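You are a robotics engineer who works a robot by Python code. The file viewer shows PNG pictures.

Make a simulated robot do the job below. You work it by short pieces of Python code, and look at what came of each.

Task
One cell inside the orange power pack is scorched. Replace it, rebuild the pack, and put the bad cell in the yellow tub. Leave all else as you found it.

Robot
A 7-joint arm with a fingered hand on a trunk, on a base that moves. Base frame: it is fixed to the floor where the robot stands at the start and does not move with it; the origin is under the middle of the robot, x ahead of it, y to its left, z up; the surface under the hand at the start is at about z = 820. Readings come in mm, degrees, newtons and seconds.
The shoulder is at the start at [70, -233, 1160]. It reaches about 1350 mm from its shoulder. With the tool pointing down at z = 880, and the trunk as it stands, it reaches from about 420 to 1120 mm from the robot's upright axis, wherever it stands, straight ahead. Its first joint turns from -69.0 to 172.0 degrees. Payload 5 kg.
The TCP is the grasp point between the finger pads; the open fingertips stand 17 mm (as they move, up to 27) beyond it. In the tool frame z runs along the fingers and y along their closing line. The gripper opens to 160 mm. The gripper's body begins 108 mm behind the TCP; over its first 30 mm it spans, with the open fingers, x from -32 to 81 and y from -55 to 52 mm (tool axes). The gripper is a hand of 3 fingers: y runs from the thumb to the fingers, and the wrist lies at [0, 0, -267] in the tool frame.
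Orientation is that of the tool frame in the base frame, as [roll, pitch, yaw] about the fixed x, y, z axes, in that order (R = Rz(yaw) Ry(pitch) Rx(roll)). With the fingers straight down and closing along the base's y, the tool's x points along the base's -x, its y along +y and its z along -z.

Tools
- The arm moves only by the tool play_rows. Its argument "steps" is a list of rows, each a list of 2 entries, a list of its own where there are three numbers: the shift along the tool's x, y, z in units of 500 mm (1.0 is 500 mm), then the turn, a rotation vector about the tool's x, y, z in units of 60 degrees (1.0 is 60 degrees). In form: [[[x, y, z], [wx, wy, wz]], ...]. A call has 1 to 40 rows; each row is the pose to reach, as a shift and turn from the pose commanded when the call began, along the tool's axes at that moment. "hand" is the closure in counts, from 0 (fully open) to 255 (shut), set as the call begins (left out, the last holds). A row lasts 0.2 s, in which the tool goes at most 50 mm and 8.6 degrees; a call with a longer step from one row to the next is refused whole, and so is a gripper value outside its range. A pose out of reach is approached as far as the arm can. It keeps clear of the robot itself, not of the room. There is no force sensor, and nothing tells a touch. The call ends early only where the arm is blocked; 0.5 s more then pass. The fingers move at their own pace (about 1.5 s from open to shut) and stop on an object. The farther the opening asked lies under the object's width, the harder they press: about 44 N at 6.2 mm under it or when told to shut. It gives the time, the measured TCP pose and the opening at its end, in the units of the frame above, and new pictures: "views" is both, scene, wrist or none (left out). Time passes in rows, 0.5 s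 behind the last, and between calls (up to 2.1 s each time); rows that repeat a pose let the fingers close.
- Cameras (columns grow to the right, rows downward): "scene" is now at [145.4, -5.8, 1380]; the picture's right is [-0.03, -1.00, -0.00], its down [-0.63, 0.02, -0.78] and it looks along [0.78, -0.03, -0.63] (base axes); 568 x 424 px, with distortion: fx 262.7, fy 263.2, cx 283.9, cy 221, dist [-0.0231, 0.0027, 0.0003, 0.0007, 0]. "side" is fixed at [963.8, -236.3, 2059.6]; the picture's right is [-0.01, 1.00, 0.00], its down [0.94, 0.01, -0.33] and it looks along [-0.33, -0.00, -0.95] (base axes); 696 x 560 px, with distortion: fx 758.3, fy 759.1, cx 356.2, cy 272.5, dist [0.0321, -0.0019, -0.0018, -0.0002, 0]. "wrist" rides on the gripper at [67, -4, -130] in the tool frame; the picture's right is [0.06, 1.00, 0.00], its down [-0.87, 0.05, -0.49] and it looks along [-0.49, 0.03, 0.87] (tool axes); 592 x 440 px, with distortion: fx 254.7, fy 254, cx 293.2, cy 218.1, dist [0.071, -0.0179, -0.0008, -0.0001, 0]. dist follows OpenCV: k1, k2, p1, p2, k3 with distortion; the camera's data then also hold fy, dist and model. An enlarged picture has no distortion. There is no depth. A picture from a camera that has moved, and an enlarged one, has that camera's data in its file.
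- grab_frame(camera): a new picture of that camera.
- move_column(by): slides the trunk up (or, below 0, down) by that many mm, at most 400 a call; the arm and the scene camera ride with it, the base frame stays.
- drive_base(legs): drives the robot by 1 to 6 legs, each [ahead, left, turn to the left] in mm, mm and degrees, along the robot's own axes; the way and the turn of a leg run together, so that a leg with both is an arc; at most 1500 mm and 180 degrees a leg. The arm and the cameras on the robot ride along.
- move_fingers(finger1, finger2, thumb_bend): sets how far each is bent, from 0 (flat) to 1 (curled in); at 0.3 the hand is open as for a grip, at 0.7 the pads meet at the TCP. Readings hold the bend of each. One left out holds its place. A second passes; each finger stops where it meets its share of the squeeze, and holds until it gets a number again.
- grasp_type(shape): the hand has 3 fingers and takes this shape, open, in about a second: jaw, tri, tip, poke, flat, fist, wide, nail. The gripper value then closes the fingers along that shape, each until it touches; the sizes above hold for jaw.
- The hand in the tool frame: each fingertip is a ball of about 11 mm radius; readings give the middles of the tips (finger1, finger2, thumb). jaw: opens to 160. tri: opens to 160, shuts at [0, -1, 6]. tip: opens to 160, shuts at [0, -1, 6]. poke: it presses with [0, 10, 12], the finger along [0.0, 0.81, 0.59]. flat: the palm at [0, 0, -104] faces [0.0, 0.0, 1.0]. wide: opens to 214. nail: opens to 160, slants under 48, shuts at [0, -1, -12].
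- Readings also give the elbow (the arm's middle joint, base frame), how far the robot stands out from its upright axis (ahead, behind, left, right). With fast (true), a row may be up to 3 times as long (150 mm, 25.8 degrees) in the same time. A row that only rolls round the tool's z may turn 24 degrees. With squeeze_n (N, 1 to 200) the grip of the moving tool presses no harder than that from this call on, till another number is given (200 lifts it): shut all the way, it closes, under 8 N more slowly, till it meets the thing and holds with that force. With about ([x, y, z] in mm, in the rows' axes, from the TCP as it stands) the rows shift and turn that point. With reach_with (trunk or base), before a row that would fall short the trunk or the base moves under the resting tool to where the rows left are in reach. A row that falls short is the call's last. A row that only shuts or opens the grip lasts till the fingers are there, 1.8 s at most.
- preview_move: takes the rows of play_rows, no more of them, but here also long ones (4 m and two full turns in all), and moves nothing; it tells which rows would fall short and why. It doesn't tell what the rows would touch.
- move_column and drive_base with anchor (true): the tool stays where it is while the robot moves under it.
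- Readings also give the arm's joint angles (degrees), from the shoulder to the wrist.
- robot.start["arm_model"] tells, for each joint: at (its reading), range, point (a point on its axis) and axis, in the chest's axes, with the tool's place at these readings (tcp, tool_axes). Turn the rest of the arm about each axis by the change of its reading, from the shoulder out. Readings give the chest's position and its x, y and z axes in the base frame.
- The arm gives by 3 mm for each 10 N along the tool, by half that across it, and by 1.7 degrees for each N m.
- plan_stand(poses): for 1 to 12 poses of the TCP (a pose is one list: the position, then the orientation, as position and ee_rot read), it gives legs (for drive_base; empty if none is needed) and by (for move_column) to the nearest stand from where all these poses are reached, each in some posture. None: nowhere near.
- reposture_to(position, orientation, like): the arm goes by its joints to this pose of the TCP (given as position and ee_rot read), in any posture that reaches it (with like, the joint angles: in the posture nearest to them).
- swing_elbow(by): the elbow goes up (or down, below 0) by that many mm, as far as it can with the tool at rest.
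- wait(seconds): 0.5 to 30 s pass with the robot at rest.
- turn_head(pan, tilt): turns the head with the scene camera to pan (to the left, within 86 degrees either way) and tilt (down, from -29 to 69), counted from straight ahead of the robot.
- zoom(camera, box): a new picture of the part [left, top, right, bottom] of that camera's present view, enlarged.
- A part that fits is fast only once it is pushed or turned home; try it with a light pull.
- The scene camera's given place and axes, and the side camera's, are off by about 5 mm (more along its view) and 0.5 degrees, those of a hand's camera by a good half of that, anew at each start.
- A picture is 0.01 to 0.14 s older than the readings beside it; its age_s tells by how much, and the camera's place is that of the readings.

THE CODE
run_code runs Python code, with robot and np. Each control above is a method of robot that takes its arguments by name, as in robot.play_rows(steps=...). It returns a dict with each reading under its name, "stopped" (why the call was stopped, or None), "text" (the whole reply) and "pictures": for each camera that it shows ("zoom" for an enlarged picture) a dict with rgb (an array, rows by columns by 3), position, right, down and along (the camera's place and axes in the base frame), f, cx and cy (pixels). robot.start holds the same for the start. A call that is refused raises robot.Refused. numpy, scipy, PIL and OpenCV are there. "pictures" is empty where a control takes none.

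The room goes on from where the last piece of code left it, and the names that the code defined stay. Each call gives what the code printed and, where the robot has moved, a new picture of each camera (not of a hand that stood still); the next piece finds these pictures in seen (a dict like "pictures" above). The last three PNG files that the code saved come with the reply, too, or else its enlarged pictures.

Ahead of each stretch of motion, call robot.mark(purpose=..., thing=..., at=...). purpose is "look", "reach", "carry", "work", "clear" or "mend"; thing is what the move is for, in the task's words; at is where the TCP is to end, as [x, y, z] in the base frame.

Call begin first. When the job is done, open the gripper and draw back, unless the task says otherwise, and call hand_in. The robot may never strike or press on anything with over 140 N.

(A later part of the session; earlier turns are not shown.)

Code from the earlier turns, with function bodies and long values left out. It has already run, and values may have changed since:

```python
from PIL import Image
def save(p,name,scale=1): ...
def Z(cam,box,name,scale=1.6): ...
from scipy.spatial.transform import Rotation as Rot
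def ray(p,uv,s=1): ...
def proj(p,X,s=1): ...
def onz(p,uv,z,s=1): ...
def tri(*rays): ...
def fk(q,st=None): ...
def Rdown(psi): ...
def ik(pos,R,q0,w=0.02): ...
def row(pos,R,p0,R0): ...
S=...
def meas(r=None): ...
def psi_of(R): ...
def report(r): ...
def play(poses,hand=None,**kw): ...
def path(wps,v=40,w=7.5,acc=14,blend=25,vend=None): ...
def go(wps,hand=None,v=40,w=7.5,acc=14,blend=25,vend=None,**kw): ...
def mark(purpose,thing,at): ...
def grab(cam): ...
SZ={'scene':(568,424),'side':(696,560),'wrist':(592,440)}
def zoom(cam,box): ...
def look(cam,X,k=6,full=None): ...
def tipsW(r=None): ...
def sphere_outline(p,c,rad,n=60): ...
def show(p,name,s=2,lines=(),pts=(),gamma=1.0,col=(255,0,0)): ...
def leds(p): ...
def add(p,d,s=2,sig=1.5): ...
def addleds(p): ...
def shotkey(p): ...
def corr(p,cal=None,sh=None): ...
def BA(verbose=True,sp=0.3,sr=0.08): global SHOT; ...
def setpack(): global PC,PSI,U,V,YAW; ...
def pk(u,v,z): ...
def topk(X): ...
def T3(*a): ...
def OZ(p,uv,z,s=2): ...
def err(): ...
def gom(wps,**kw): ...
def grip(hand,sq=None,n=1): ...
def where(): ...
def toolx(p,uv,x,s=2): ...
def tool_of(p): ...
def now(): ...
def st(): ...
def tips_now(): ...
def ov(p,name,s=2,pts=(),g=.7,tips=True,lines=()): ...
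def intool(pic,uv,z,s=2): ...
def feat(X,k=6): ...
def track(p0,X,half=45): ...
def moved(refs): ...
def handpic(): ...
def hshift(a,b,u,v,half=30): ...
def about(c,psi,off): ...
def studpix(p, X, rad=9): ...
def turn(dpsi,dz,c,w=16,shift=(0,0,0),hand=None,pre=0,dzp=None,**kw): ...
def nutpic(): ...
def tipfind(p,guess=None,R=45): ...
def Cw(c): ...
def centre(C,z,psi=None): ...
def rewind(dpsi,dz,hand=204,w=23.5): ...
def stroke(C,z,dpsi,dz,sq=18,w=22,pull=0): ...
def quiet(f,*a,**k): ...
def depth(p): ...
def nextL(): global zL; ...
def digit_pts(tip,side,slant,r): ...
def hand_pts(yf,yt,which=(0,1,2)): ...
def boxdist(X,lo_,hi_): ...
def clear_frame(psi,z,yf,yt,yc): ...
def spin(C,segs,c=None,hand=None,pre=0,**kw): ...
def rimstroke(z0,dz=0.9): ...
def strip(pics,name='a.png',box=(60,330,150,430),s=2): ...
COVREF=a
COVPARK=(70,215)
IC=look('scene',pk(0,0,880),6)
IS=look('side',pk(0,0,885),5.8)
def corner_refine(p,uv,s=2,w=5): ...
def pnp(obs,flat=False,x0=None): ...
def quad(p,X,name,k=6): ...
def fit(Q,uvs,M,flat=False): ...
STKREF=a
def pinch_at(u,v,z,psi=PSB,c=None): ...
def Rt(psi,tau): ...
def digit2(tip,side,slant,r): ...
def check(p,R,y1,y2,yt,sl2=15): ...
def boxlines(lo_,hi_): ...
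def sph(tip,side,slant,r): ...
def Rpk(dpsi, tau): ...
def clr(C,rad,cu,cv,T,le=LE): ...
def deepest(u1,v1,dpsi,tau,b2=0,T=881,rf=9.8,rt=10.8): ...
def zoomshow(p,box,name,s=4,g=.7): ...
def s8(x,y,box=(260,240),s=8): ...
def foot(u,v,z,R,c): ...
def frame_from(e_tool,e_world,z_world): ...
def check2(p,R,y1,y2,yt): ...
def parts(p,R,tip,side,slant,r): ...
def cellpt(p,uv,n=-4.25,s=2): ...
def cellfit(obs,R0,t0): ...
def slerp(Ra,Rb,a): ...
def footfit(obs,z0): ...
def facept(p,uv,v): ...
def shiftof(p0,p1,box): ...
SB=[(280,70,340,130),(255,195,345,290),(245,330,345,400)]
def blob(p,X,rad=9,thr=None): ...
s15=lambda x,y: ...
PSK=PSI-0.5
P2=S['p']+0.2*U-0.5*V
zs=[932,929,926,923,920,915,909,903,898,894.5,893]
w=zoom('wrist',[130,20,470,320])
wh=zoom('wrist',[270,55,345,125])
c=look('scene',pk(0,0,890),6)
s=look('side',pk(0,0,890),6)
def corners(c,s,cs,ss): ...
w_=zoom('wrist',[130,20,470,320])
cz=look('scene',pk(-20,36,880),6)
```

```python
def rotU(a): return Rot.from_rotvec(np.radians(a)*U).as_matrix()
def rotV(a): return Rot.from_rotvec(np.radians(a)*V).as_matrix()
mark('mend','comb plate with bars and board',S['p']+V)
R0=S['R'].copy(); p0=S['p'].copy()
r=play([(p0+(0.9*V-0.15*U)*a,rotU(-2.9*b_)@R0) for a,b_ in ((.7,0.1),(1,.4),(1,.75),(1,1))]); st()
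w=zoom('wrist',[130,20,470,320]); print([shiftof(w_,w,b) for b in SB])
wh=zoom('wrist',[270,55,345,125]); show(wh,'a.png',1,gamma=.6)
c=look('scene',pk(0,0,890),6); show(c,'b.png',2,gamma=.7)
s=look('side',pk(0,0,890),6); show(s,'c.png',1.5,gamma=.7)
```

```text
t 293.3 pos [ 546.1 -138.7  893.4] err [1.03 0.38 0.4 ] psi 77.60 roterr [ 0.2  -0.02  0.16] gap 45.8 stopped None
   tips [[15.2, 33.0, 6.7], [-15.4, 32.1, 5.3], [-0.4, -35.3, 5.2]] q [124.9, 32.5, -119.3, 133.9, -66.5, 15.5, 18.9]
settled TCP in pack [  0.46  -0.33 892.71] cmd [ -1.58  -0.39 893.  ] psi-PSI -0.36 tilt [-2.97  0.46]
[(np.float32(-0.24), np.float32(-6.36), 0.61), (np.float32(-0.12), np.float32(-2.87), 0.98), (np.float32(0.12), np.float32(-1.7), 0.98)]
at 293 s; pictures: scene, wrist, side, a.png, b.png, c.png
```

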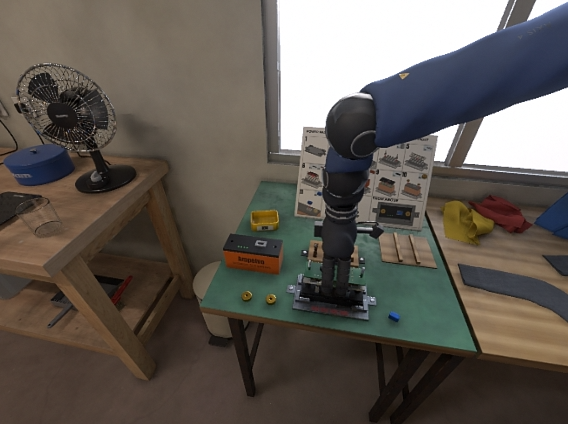

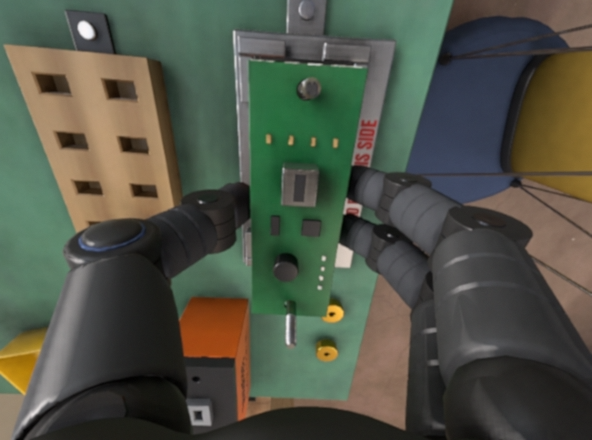

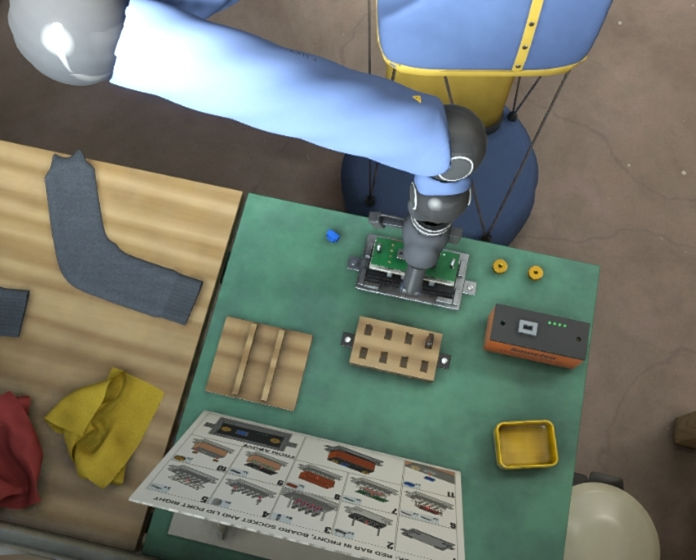

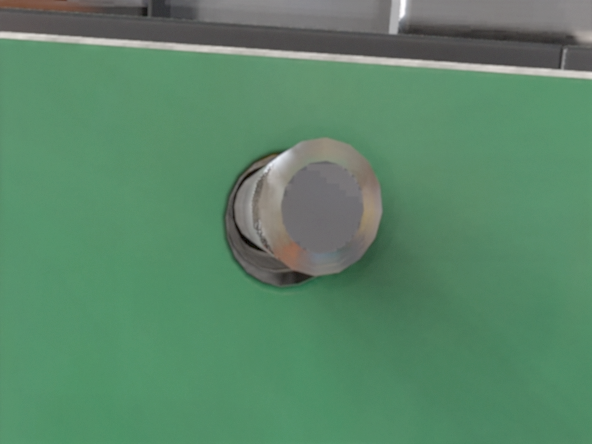

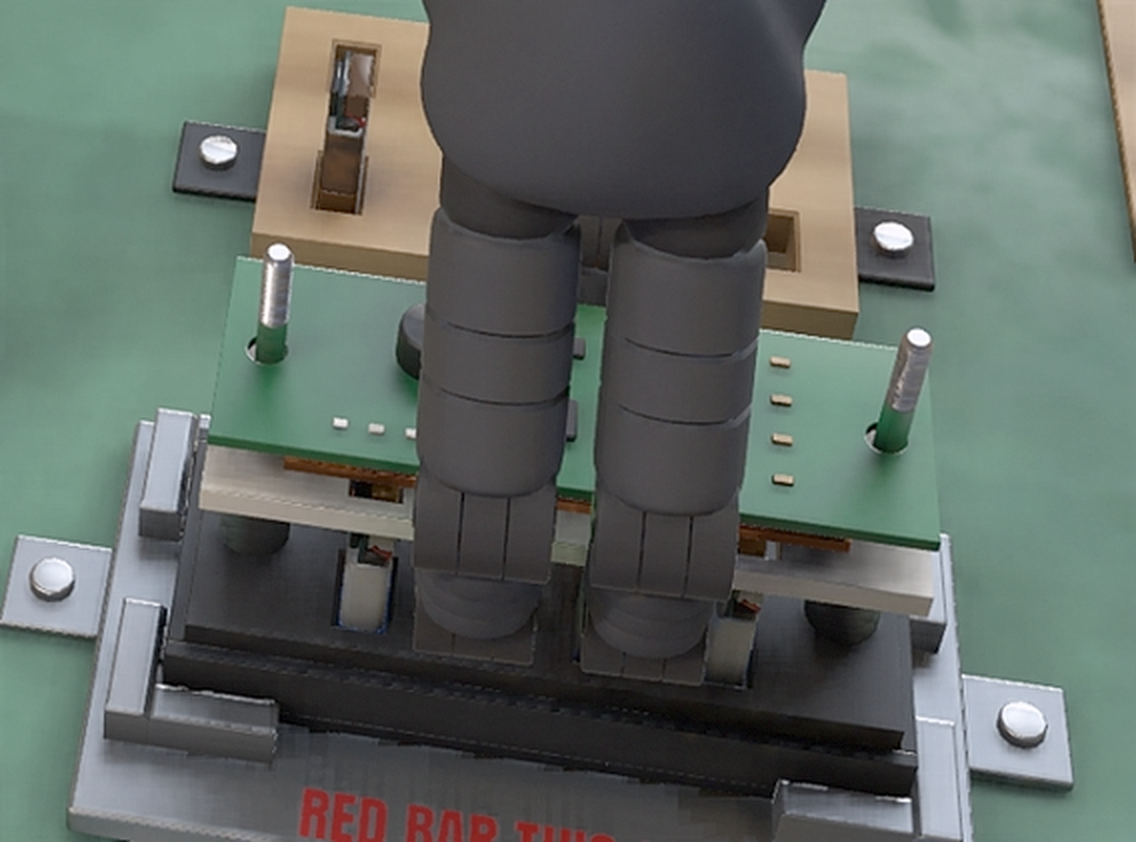

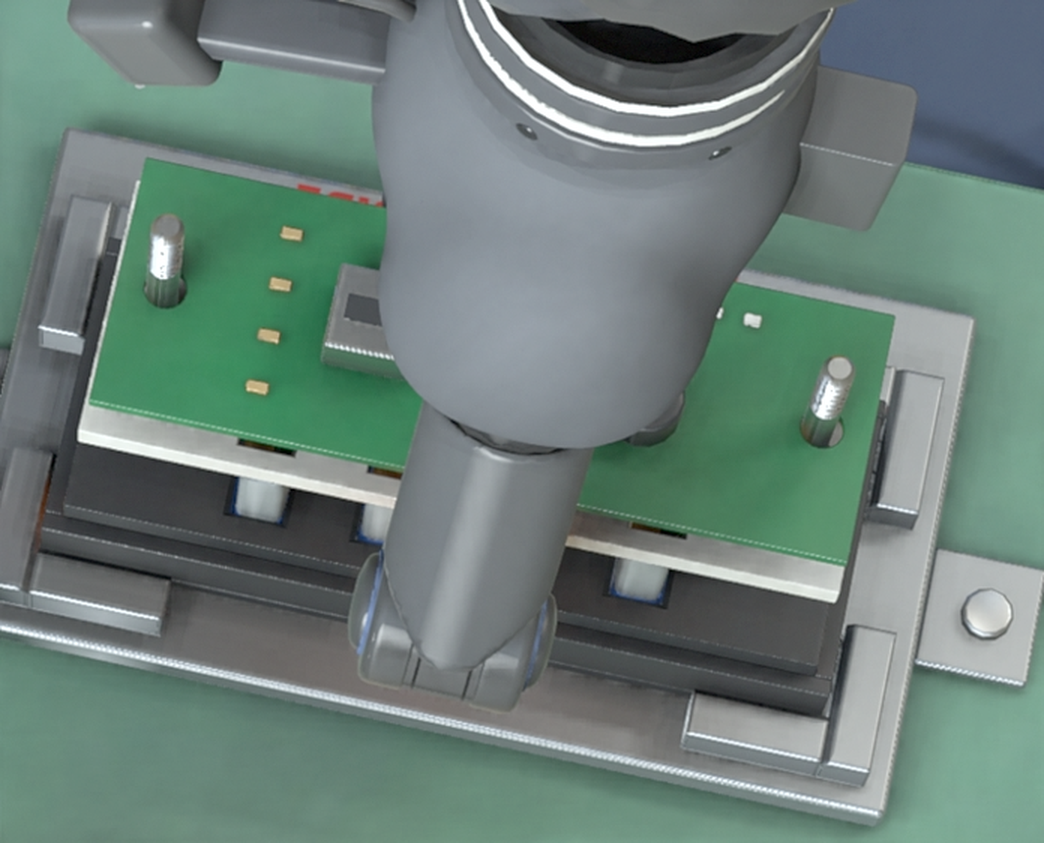

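```python
B=corners(c,s,{'farL':(236,258),'nearL':(208,437),'nearR':(940,542),'hL':(267,351),'hR':(886,438)},{'farL':(846,561),'nearL':(895,316),'nearR':(146,158),'hL':(823,430),'hR':(165,290)})
def combfit(c,s,nl,nr,fl,fr):
    res=[]
    for a,b_ in ((nl,fl),(nr,fr)):
        f=lambda z: OZ(s,s15(*b_),z)[0]-OZ(c,a,z)[0]-50
        z=scipy.optimize.brentq(f,860,980); n=OZ(c,a,z); fa=OZ(s,s15(*b_),z); res.append((n+fa)/2); print('  z %.1f'%z,n,fa)
    return res
import scipy.optimize
print(combfit(c,s,(200,489),(932,596),(839,590),(80,430)))
zoomshow(c,(90,215,230,330),'a.png',7,.6); zoomshow(c,(350,255,490,370),'b.png',7,.6)
```

```text
farL (array([ 24.14,  68.99, 906.05]), [0.07, 0.07])
nearL (array([-23.3 ,  69.16, 906.34]), [0.14, 0.14])
nearR (array([-23.53, -68.37, 906.17]), [0.01, 0.01])
hL (array([  0.72,  60.36, 905.86]), [0.2, 0.2])
hR (array([  0.41, -59.72, 905.57]), [0.02, 0.02])
  z 892.5 [-24.93  69.77 892.5 ] [ 25.07  69.59 892.5 ]
  z 891.9 [-24.88 -69.47 891.92] [ 25.12 -69.71 891.92]
[array([  0.07,  69.68, 892.5 ]), array([  0.12, -69.59, 891.92])]
at 293 s; pictures: a.png, b.png
```

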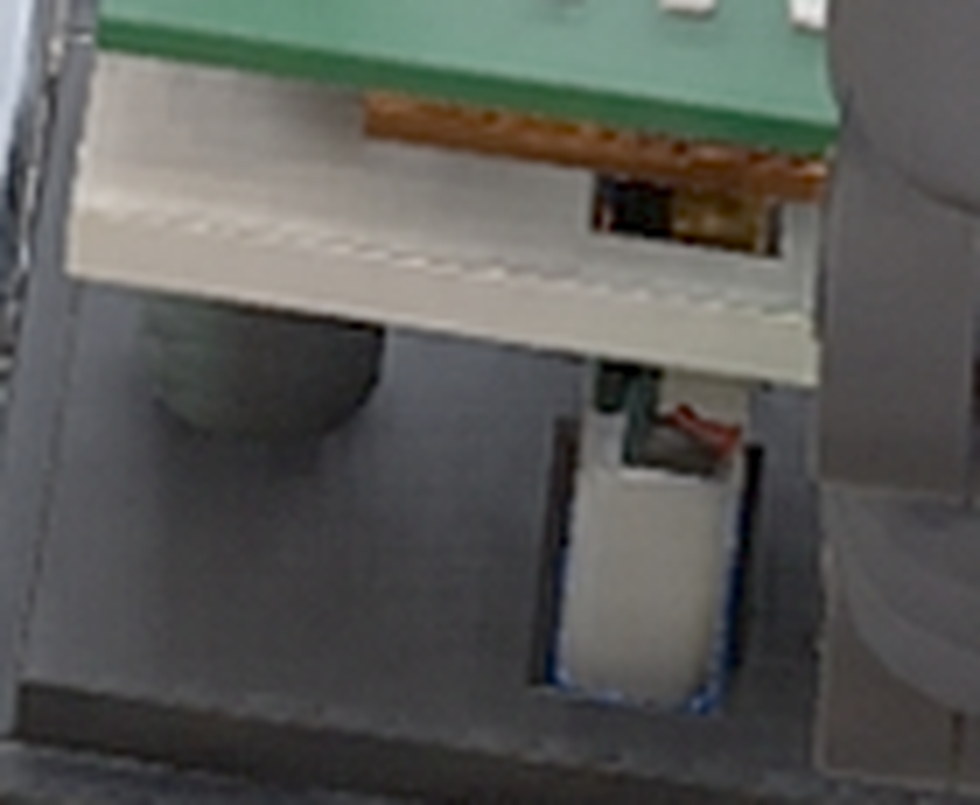

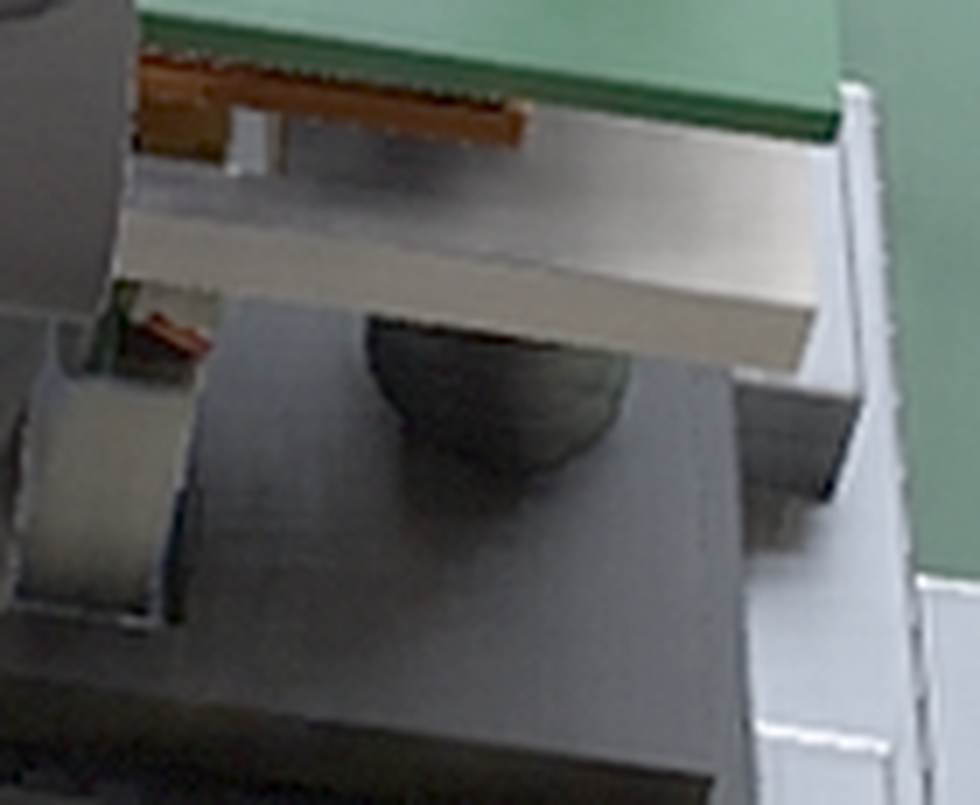

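```python
mark('carry','comb plate with bars and board',S['p']-[0,0,16])
R0=S['R'].copy(); p0=S['p']-0.4*V; wp=w
r=play([(p0-[0,0,dz],R0) for dz in (1.2,2.6,4,5.4,6.8,8.2,9)]); st()
w=zoom('wrist',[130,20,470,320]); print([shiftof(wp,w,b) for b in SB[1:]+[(235,155,370,195)]])
c=look('scene',pk(0,0,890),6); show(c,'b.png',2,gamma=.7)
s=look('side',pk(0,0,890),6); show(s,'c.png',1.5,gamma=.7)
```

```text
t 294.9 pos [ 544.6 -136.9  883.9] err [-0.39  2.57 -0.1 ] psi 77.60 roterr [ 0.2  -0.02  0.16] gap 45.1 stopped None
   tips [[15.2, 33.0, 6.7], [-15.4, 32.6, 5.7], [-0.4, -35.3, 5.2]] q [124.0, 32.3, -119.6, 134.0, -66.3, 14.4, 19.1]
settled TCP in pack [ -1.3    0.81 882.91] cmd [ -1.58  -0.79 884.  ] psi-PSI -0.37 tilt [-2.85  0.58]
[(np.float32(0.88), np.float32(-1.04), 0.98), (np.float32(0.84), np.float32(-1.33), 0.98), (np.float32(0.47), np.float32(-1.21), 0.97)]
at 295 s; pictures: scene, wrist, side, b.png, c.png
```

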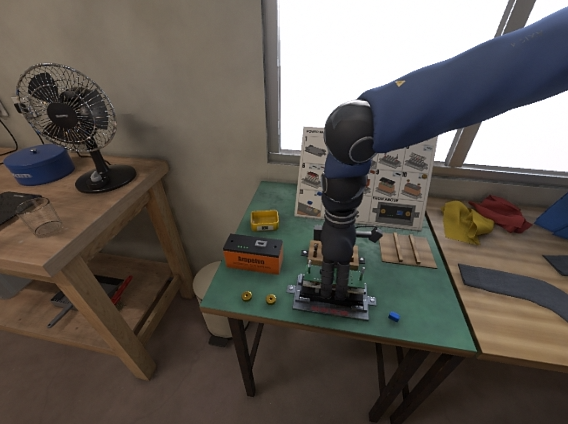

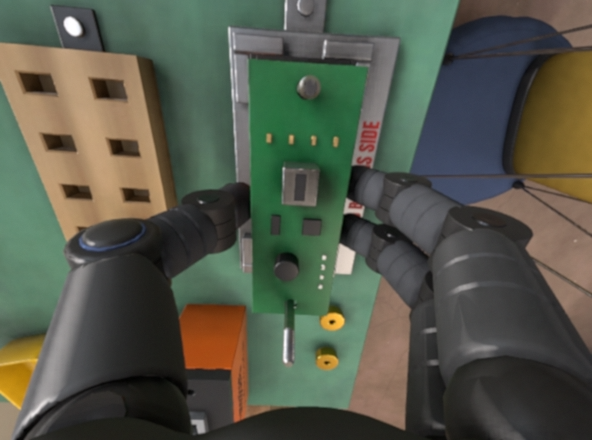

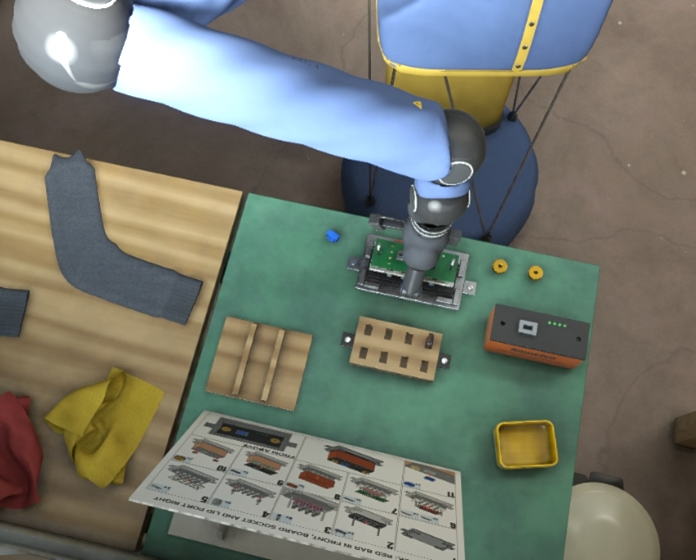

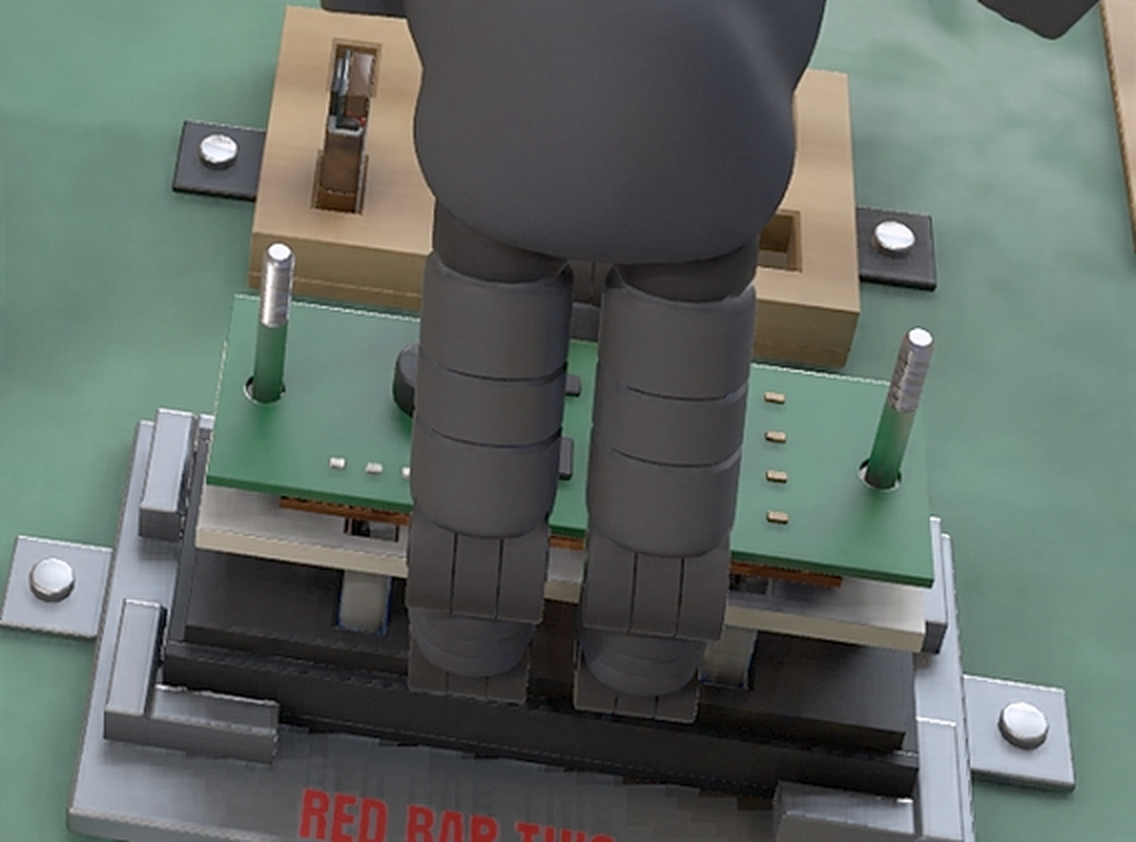

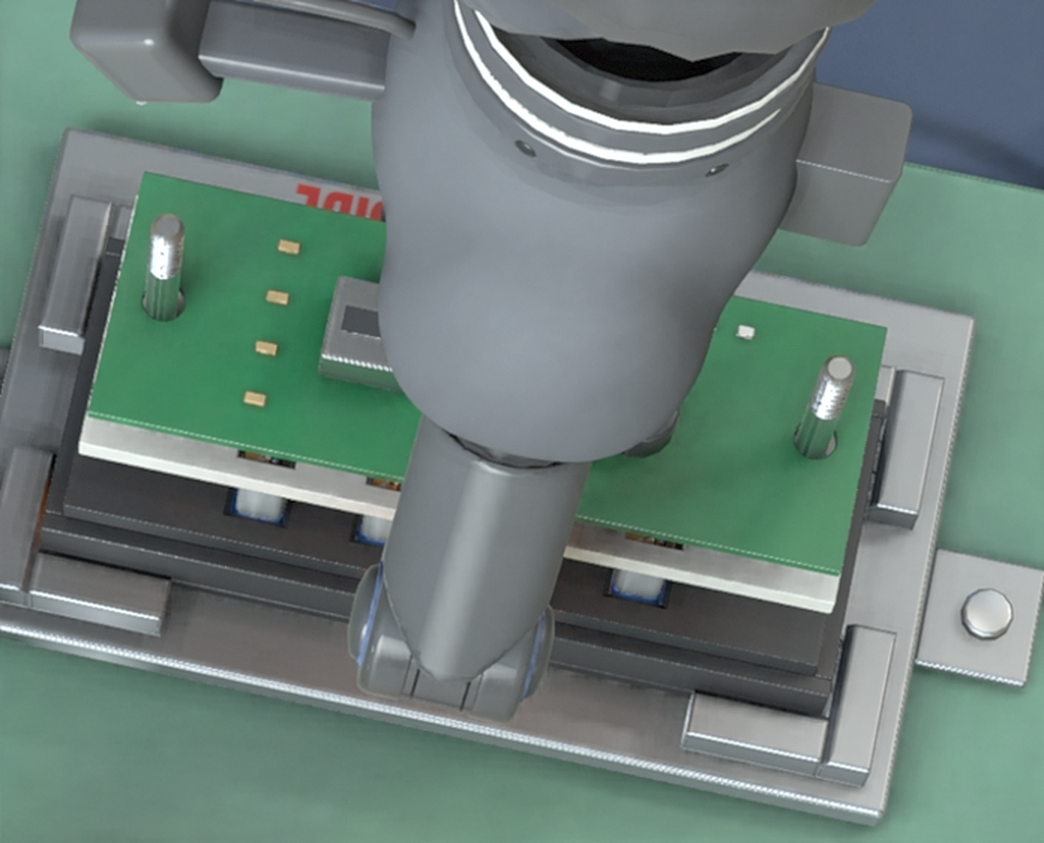

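```python
cf_=combfit(c,s,(196,531),(923,635),(833,601),(81,441)); zc=(cf_[0][2]+cf_[1][2])/2; print(cf_,zc)
dz=zc-876+0.3
R0=S['R'].copy(); p0=S['p'].copy()-0.2*V; wp=w
n=6; r=play([(p0-[0,0,dz*a],R0) for a in (.18,.38,.58,.76,.9,1)],squeeze_n=5); st()
w=zoom('wrist',[130,20,470,320]); print([shiftof(wp,w,b) for b in SB[1:]+[(235,155,370,195)]])
c=look('scene',pk(0,0,890),6); show(c,'b.png',2,gamma=.7)
s=look('side',pk(0,0,890),6); show(s,'c.png',1.5,gamma=.7)
```

```text
z 881.3 [-26.5   69.77 881.25] [ 23.5   69.66 881.25]
  z 881.7 [-26.38 -69.6  881.67] [ 23.62 -69.61 881.67]
[array([ -1.5 ,  69.72, 881.25]), array([ -1.38, -69.6 , 881.67])] 881.4623966117778
t 296.6 pos [ 544.4 -138.2  878.9] err [-0.55  1.46  0.66] psi 77.60 roterr [ 0.2  -0.02  0.16] gap 46.3 stopped None
   tips [[14.7, 33.1, 5.7], [-14.6, 33.1, 4.5], [-0.2, -36.1, 4.8]] q [123.5, 32.2, -119.7, 134.0, -66.2, 13.8, 19.2]
settled TCP in pack [ -2.21   0.91 877.9 ] cmd [ -1.58  -0.99 878.24] psi-PSI -0.31 tilt [-2.86  0.59]
[(np.float32(-2.27), np.float32(5.64), 0.94), (np.float32(-0.36), np.float32(8.32), 0.97), (np.float32(-1.81), np.float32(2.94), 0.86)]
at 297 s; pictures: scene, wrist, side, b.png, c.png
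```

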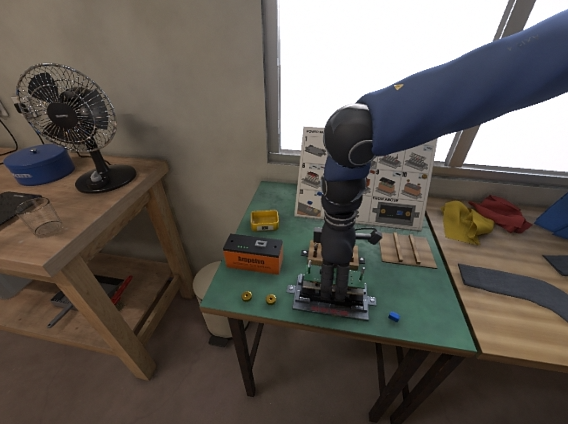

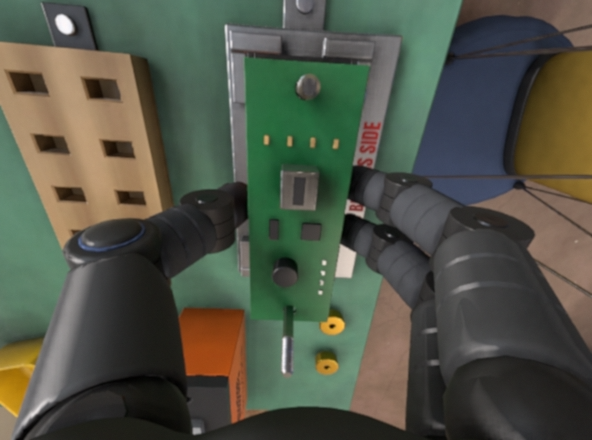

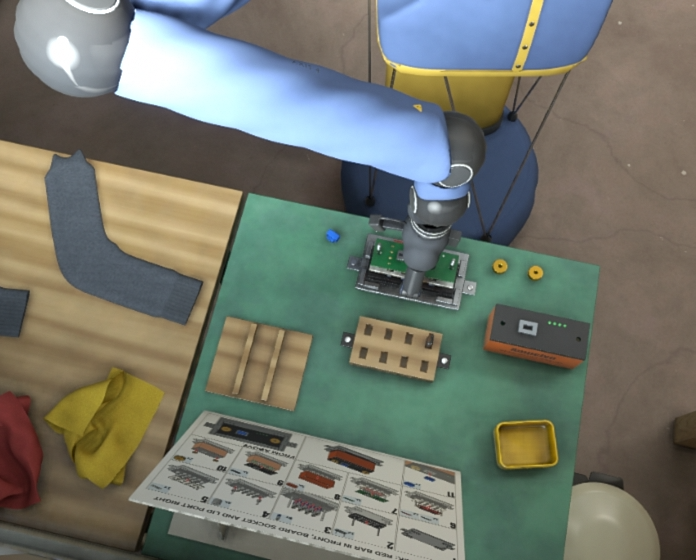

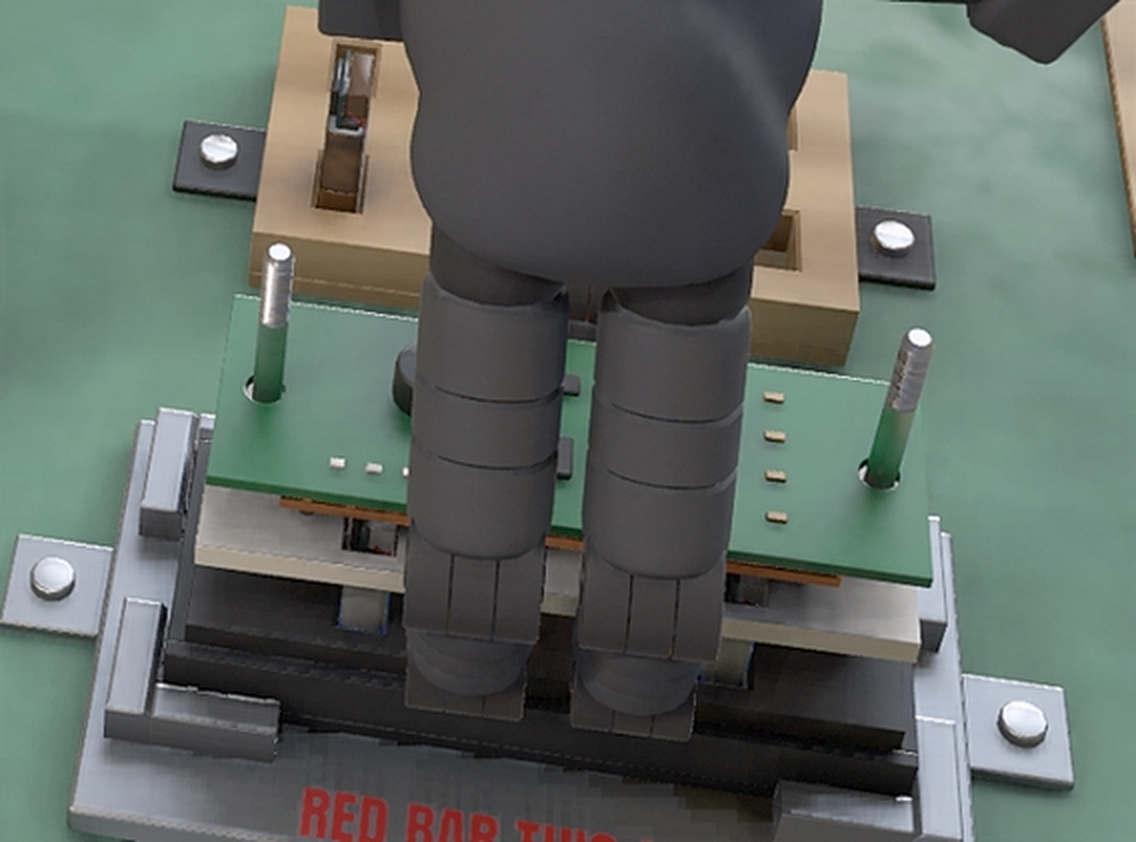

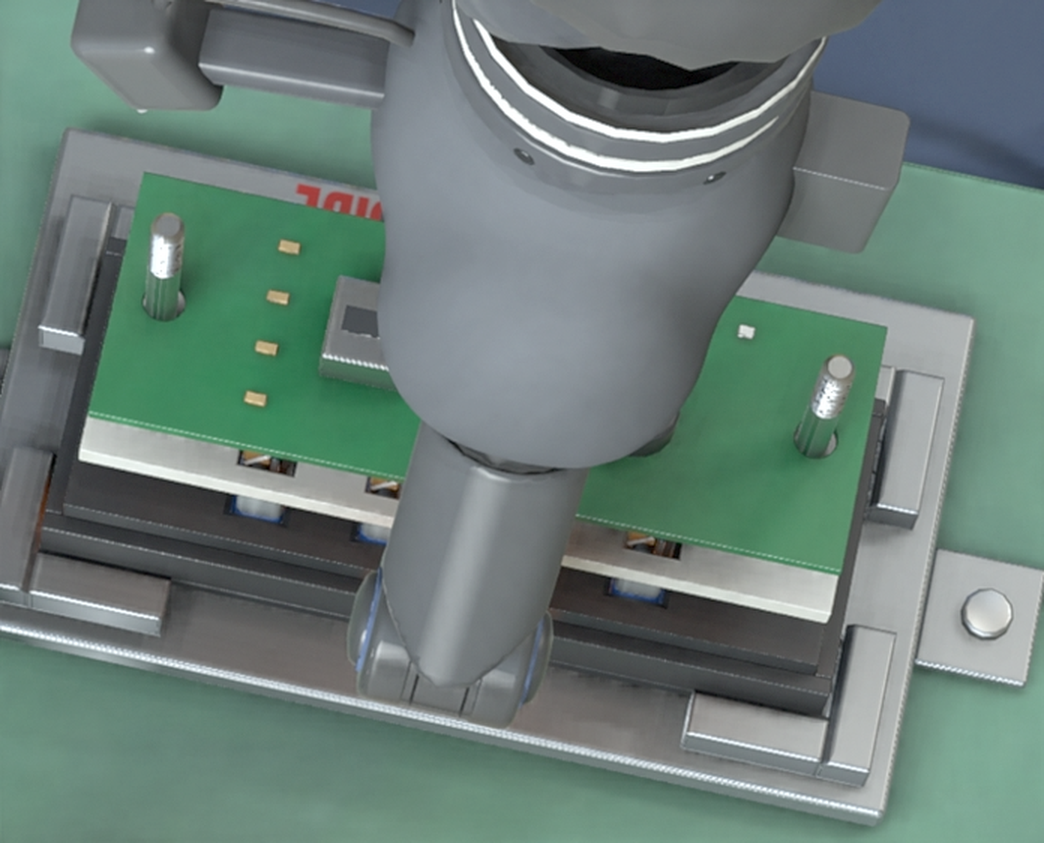

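```python
mark('clear','comb plate with bars and board',S['p']+[0,0,90])
r=grip(158,5)
PCV=pk(COVPARK[0],COVPARK[1],877.8); p0=S['p'].copy()
mark('reach','cover',PCV)
wps=[(p0+[0,0,100],PSI),(PCV+[0,0,100],PSI),(PCV+[0,0,42],PSI)]
ps=path(wps,44,7.5,12,25,8); m=[]
for p_,R_ in ps:
    d=digit2((15,47,6),1,33,10.3)+digit2((-15,47,6),1,33,10.3)+digit2((0,-48,5),-1,18,11)
    m.append(min(boxdist(p_+R_@c_,(0,sv,850),(0,sv,935.6))-r_-3 for c_,r_ in d for sv in(-60,60)))
print(np.round(m,1))
r=play(ps,140,squeeze_n=10); st()
def same(p):  # new picture with the same box as p
    cam=p['cam']; full=grab(cam); W,H=SZ[cam]; k=p['f']/full['f']; h,w_=p['rgb'].shape[:2]
    x0=full['cx']-p['cx']/k; y0=full['cy']-p['cy']/k; return zoom(cam,[x0,y0,x0+w_/k,y0+h/k])
c=same(IC); s=same(IS)
def pair(a,b,name,s=2,g=.7):
    x=np.hstack([a['rgb'],b['rgb']]); x=(255*(x/255.)**g).astype(np.uint8); Image.fromarray(x).resize((int(x.shape[1]*s),int(x.shape[0]*s)),Image.LANCZOS).save(name)
pair(IC,c,'a.png',1.7); pair(IS,s,'b.png',1.4)
w=zoom('wrist',[100,0,500,330]); ov(w,'c.png',2)
```

```text
t 297.9 pos [ 544.5 -138.3  879. ] err [-0.45  1.36  0.76] psi 77.60 roterr [ 0.2  -0.02  0.16] gap 58.9 stopped None
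   tips [[15.4, 40.1, 6.9], [-14.5, 41.9, 6.1], [0.4, -42.2, 5.8]] q [123.5, 32.3, -119.7, 134.0, -66.2, 13.8, 19.2]
[ 52.4  52.4  52.3  55.   36.3  29.1  47.5  83.4 115.9 129.1 125.4 124.4 124.3]
t 300.9 pos [659.   58.  920.4] err [-1.09  1.4   0.6 ] psi 77.90 roterr [ 0.08 -0.12 -0.04] gap 71.1 stopped None
   tips [[14.3, 46.2, 7.2], [-15.2, 45.8, 6.3], [0.5, -48.2, 5.4]] q [121.8, 13.6, -115.0, 111.1, -63.3, 22.6, 18.2]
settled TCP in pack [ 69.61 216.76 919.95] cmd [ 70.  215.  919.8] psi-PSI 0.04 tilt [ 0.03 -0.09]
at 301 s; pictures: scene, wrist, side, a.png, b.png, c.png
```

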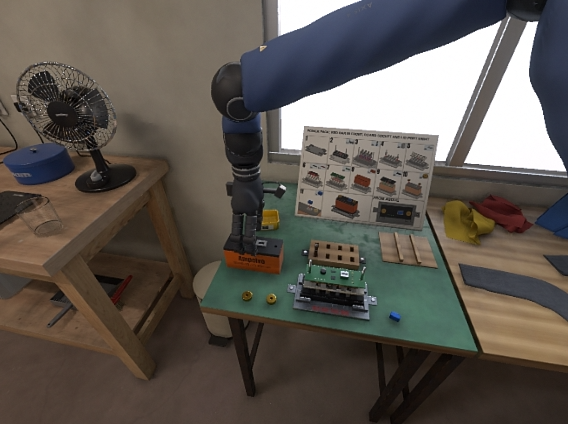

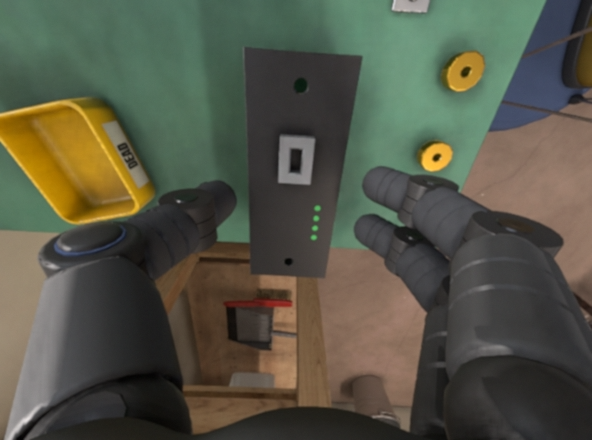

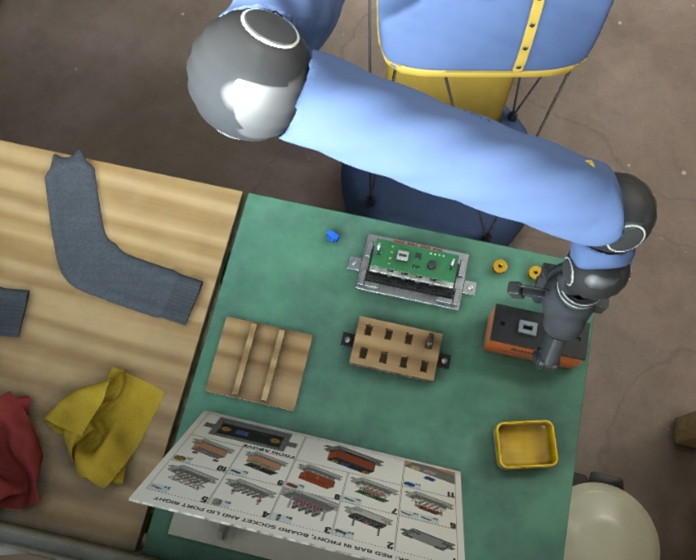

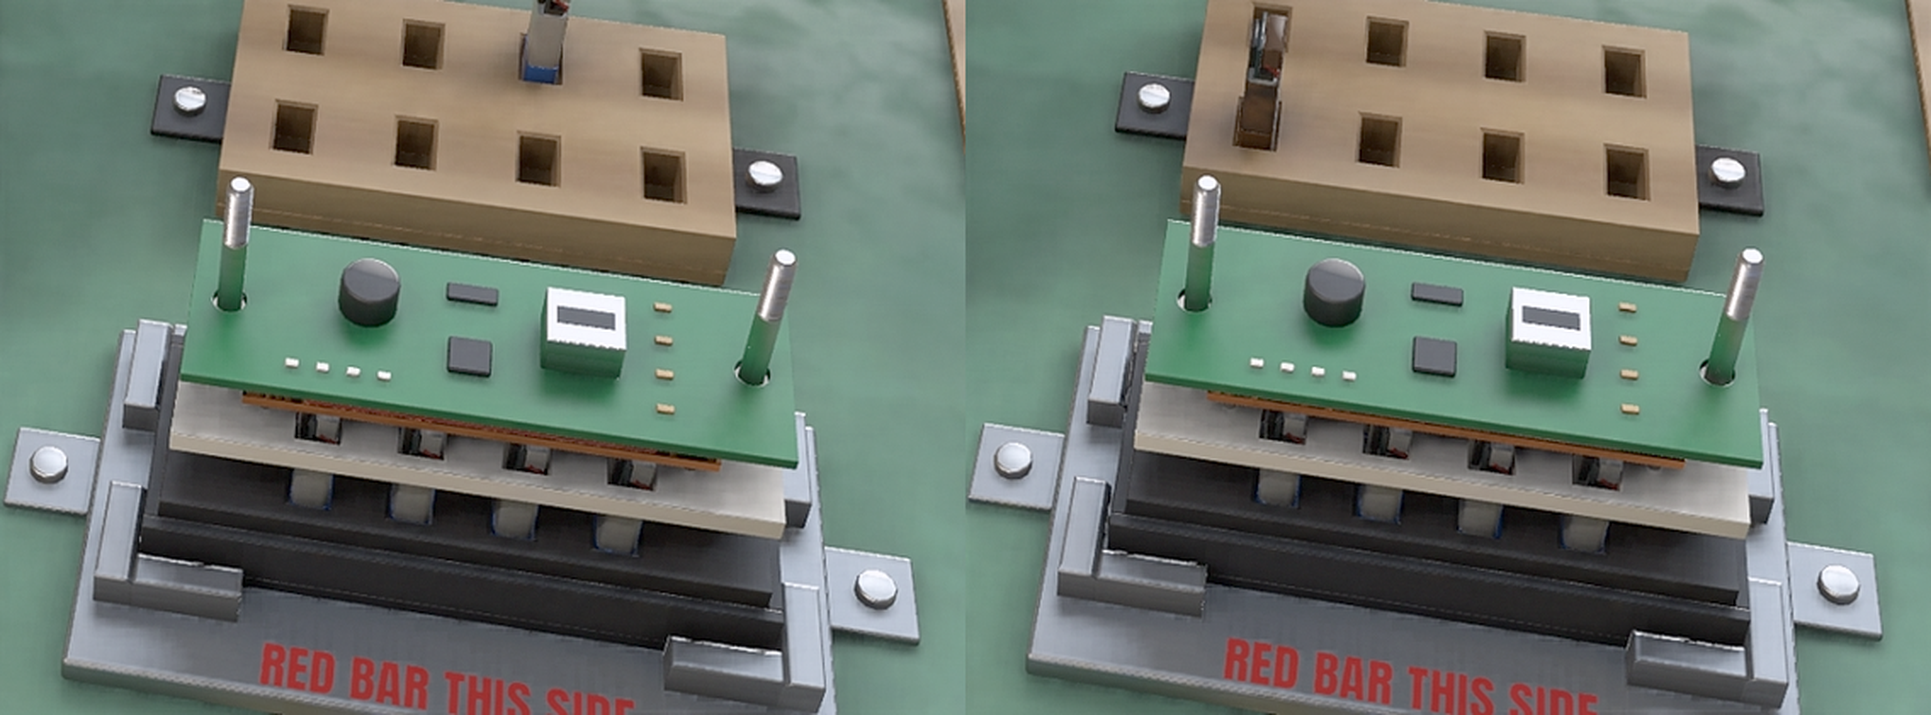

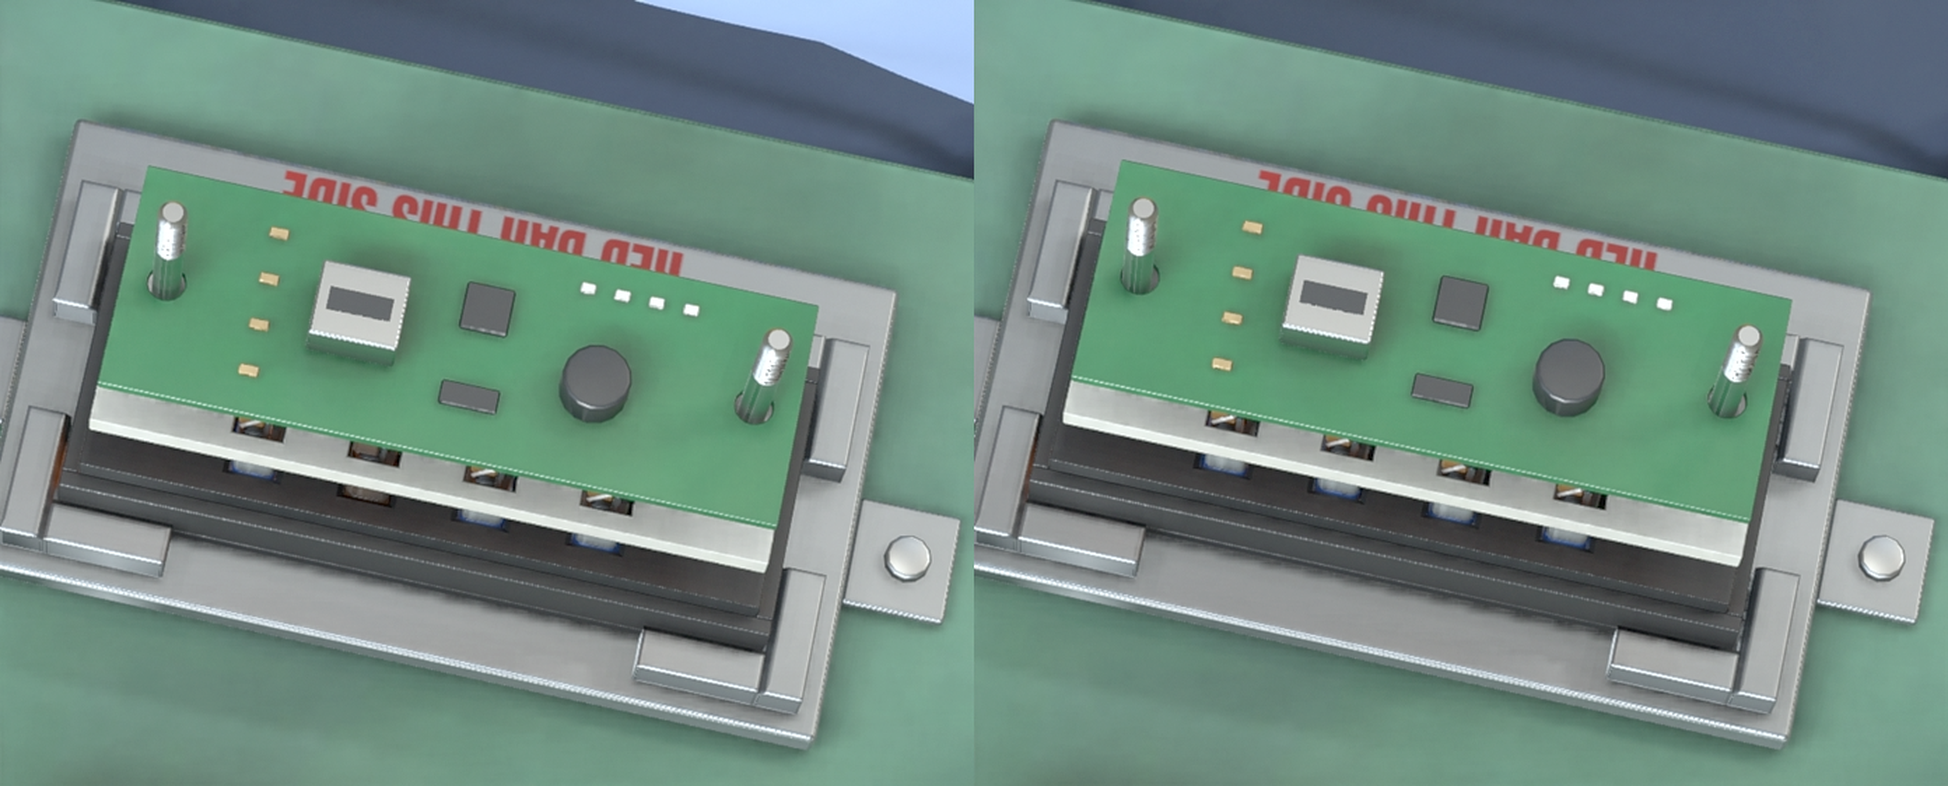

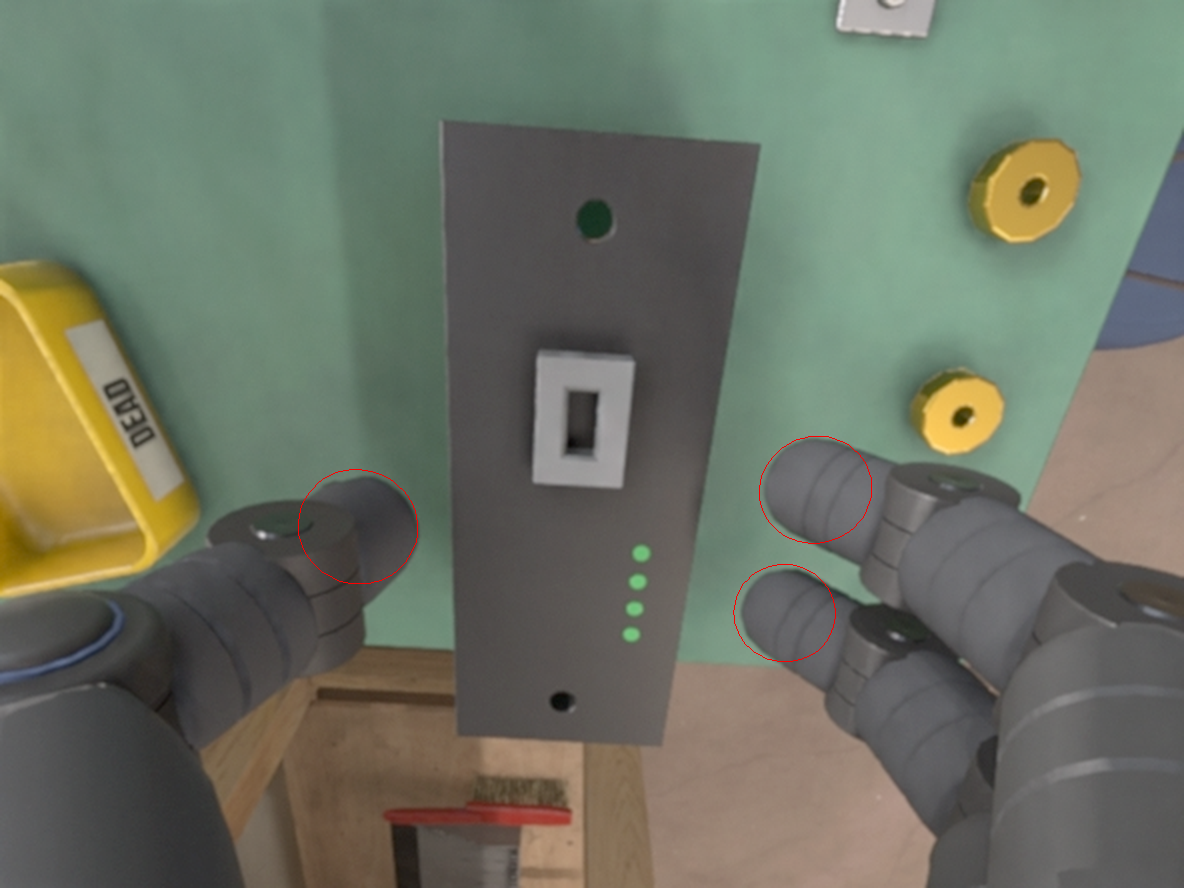

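```python
LM=[(74.7,-29.75,0),(74.7,29.75,0),(-74.7,29.75,0),(-74.7,-29.75,0)]
x,e=pnp([(w,uv,m,2) for uv,m in zip([(443,121),(760,144),(662,746),(457,736)],LM)],True); print(x,e)
show(COVREF,'b.png',2,gamma=.7)
dv=S['R']@np.array([x[0]-0.25,x[1]+1.2,0]); print(dv)
if np.linalg.norm(dv)<3 and abs(x[5])<1.5:
    r=go([(PCV+dv,PSI)],v=16,acc=7,vend=4); st()
    w=zoom('wrist',[100,0,500,330]); show(w,'a.png',2,gamma=.7)
```

```text
[ 0.25 -2.31 25.76  0.   -0.   -0.05] 0.19006580670687967
[ 1.09 -0.23  0.  ]
t 302.4 pos [659.9  58.5 878.5] err [-1.27  2.14  0.7 ] psi 77.90 roterr [ 0.06 -0.22 -0.04] gap 71.1 stopped None
   tips [[14.3, 46.2, 7.2], [-15.2, 45.8, 6.3], [0.5, -48.2, 5.4]] q [118.6, 13.2, -116.1, 111.3, -62.3, 18.8, 18.5]
settled TCP in pack [ 70.45 215.5  877.22] cmd [ 71.11 215.   877.8 ] psi-PSI 0.04 tilt [-0.02 -0.21]
at 302 s; pictures: scene, wrist, side, b.png, a.png
```

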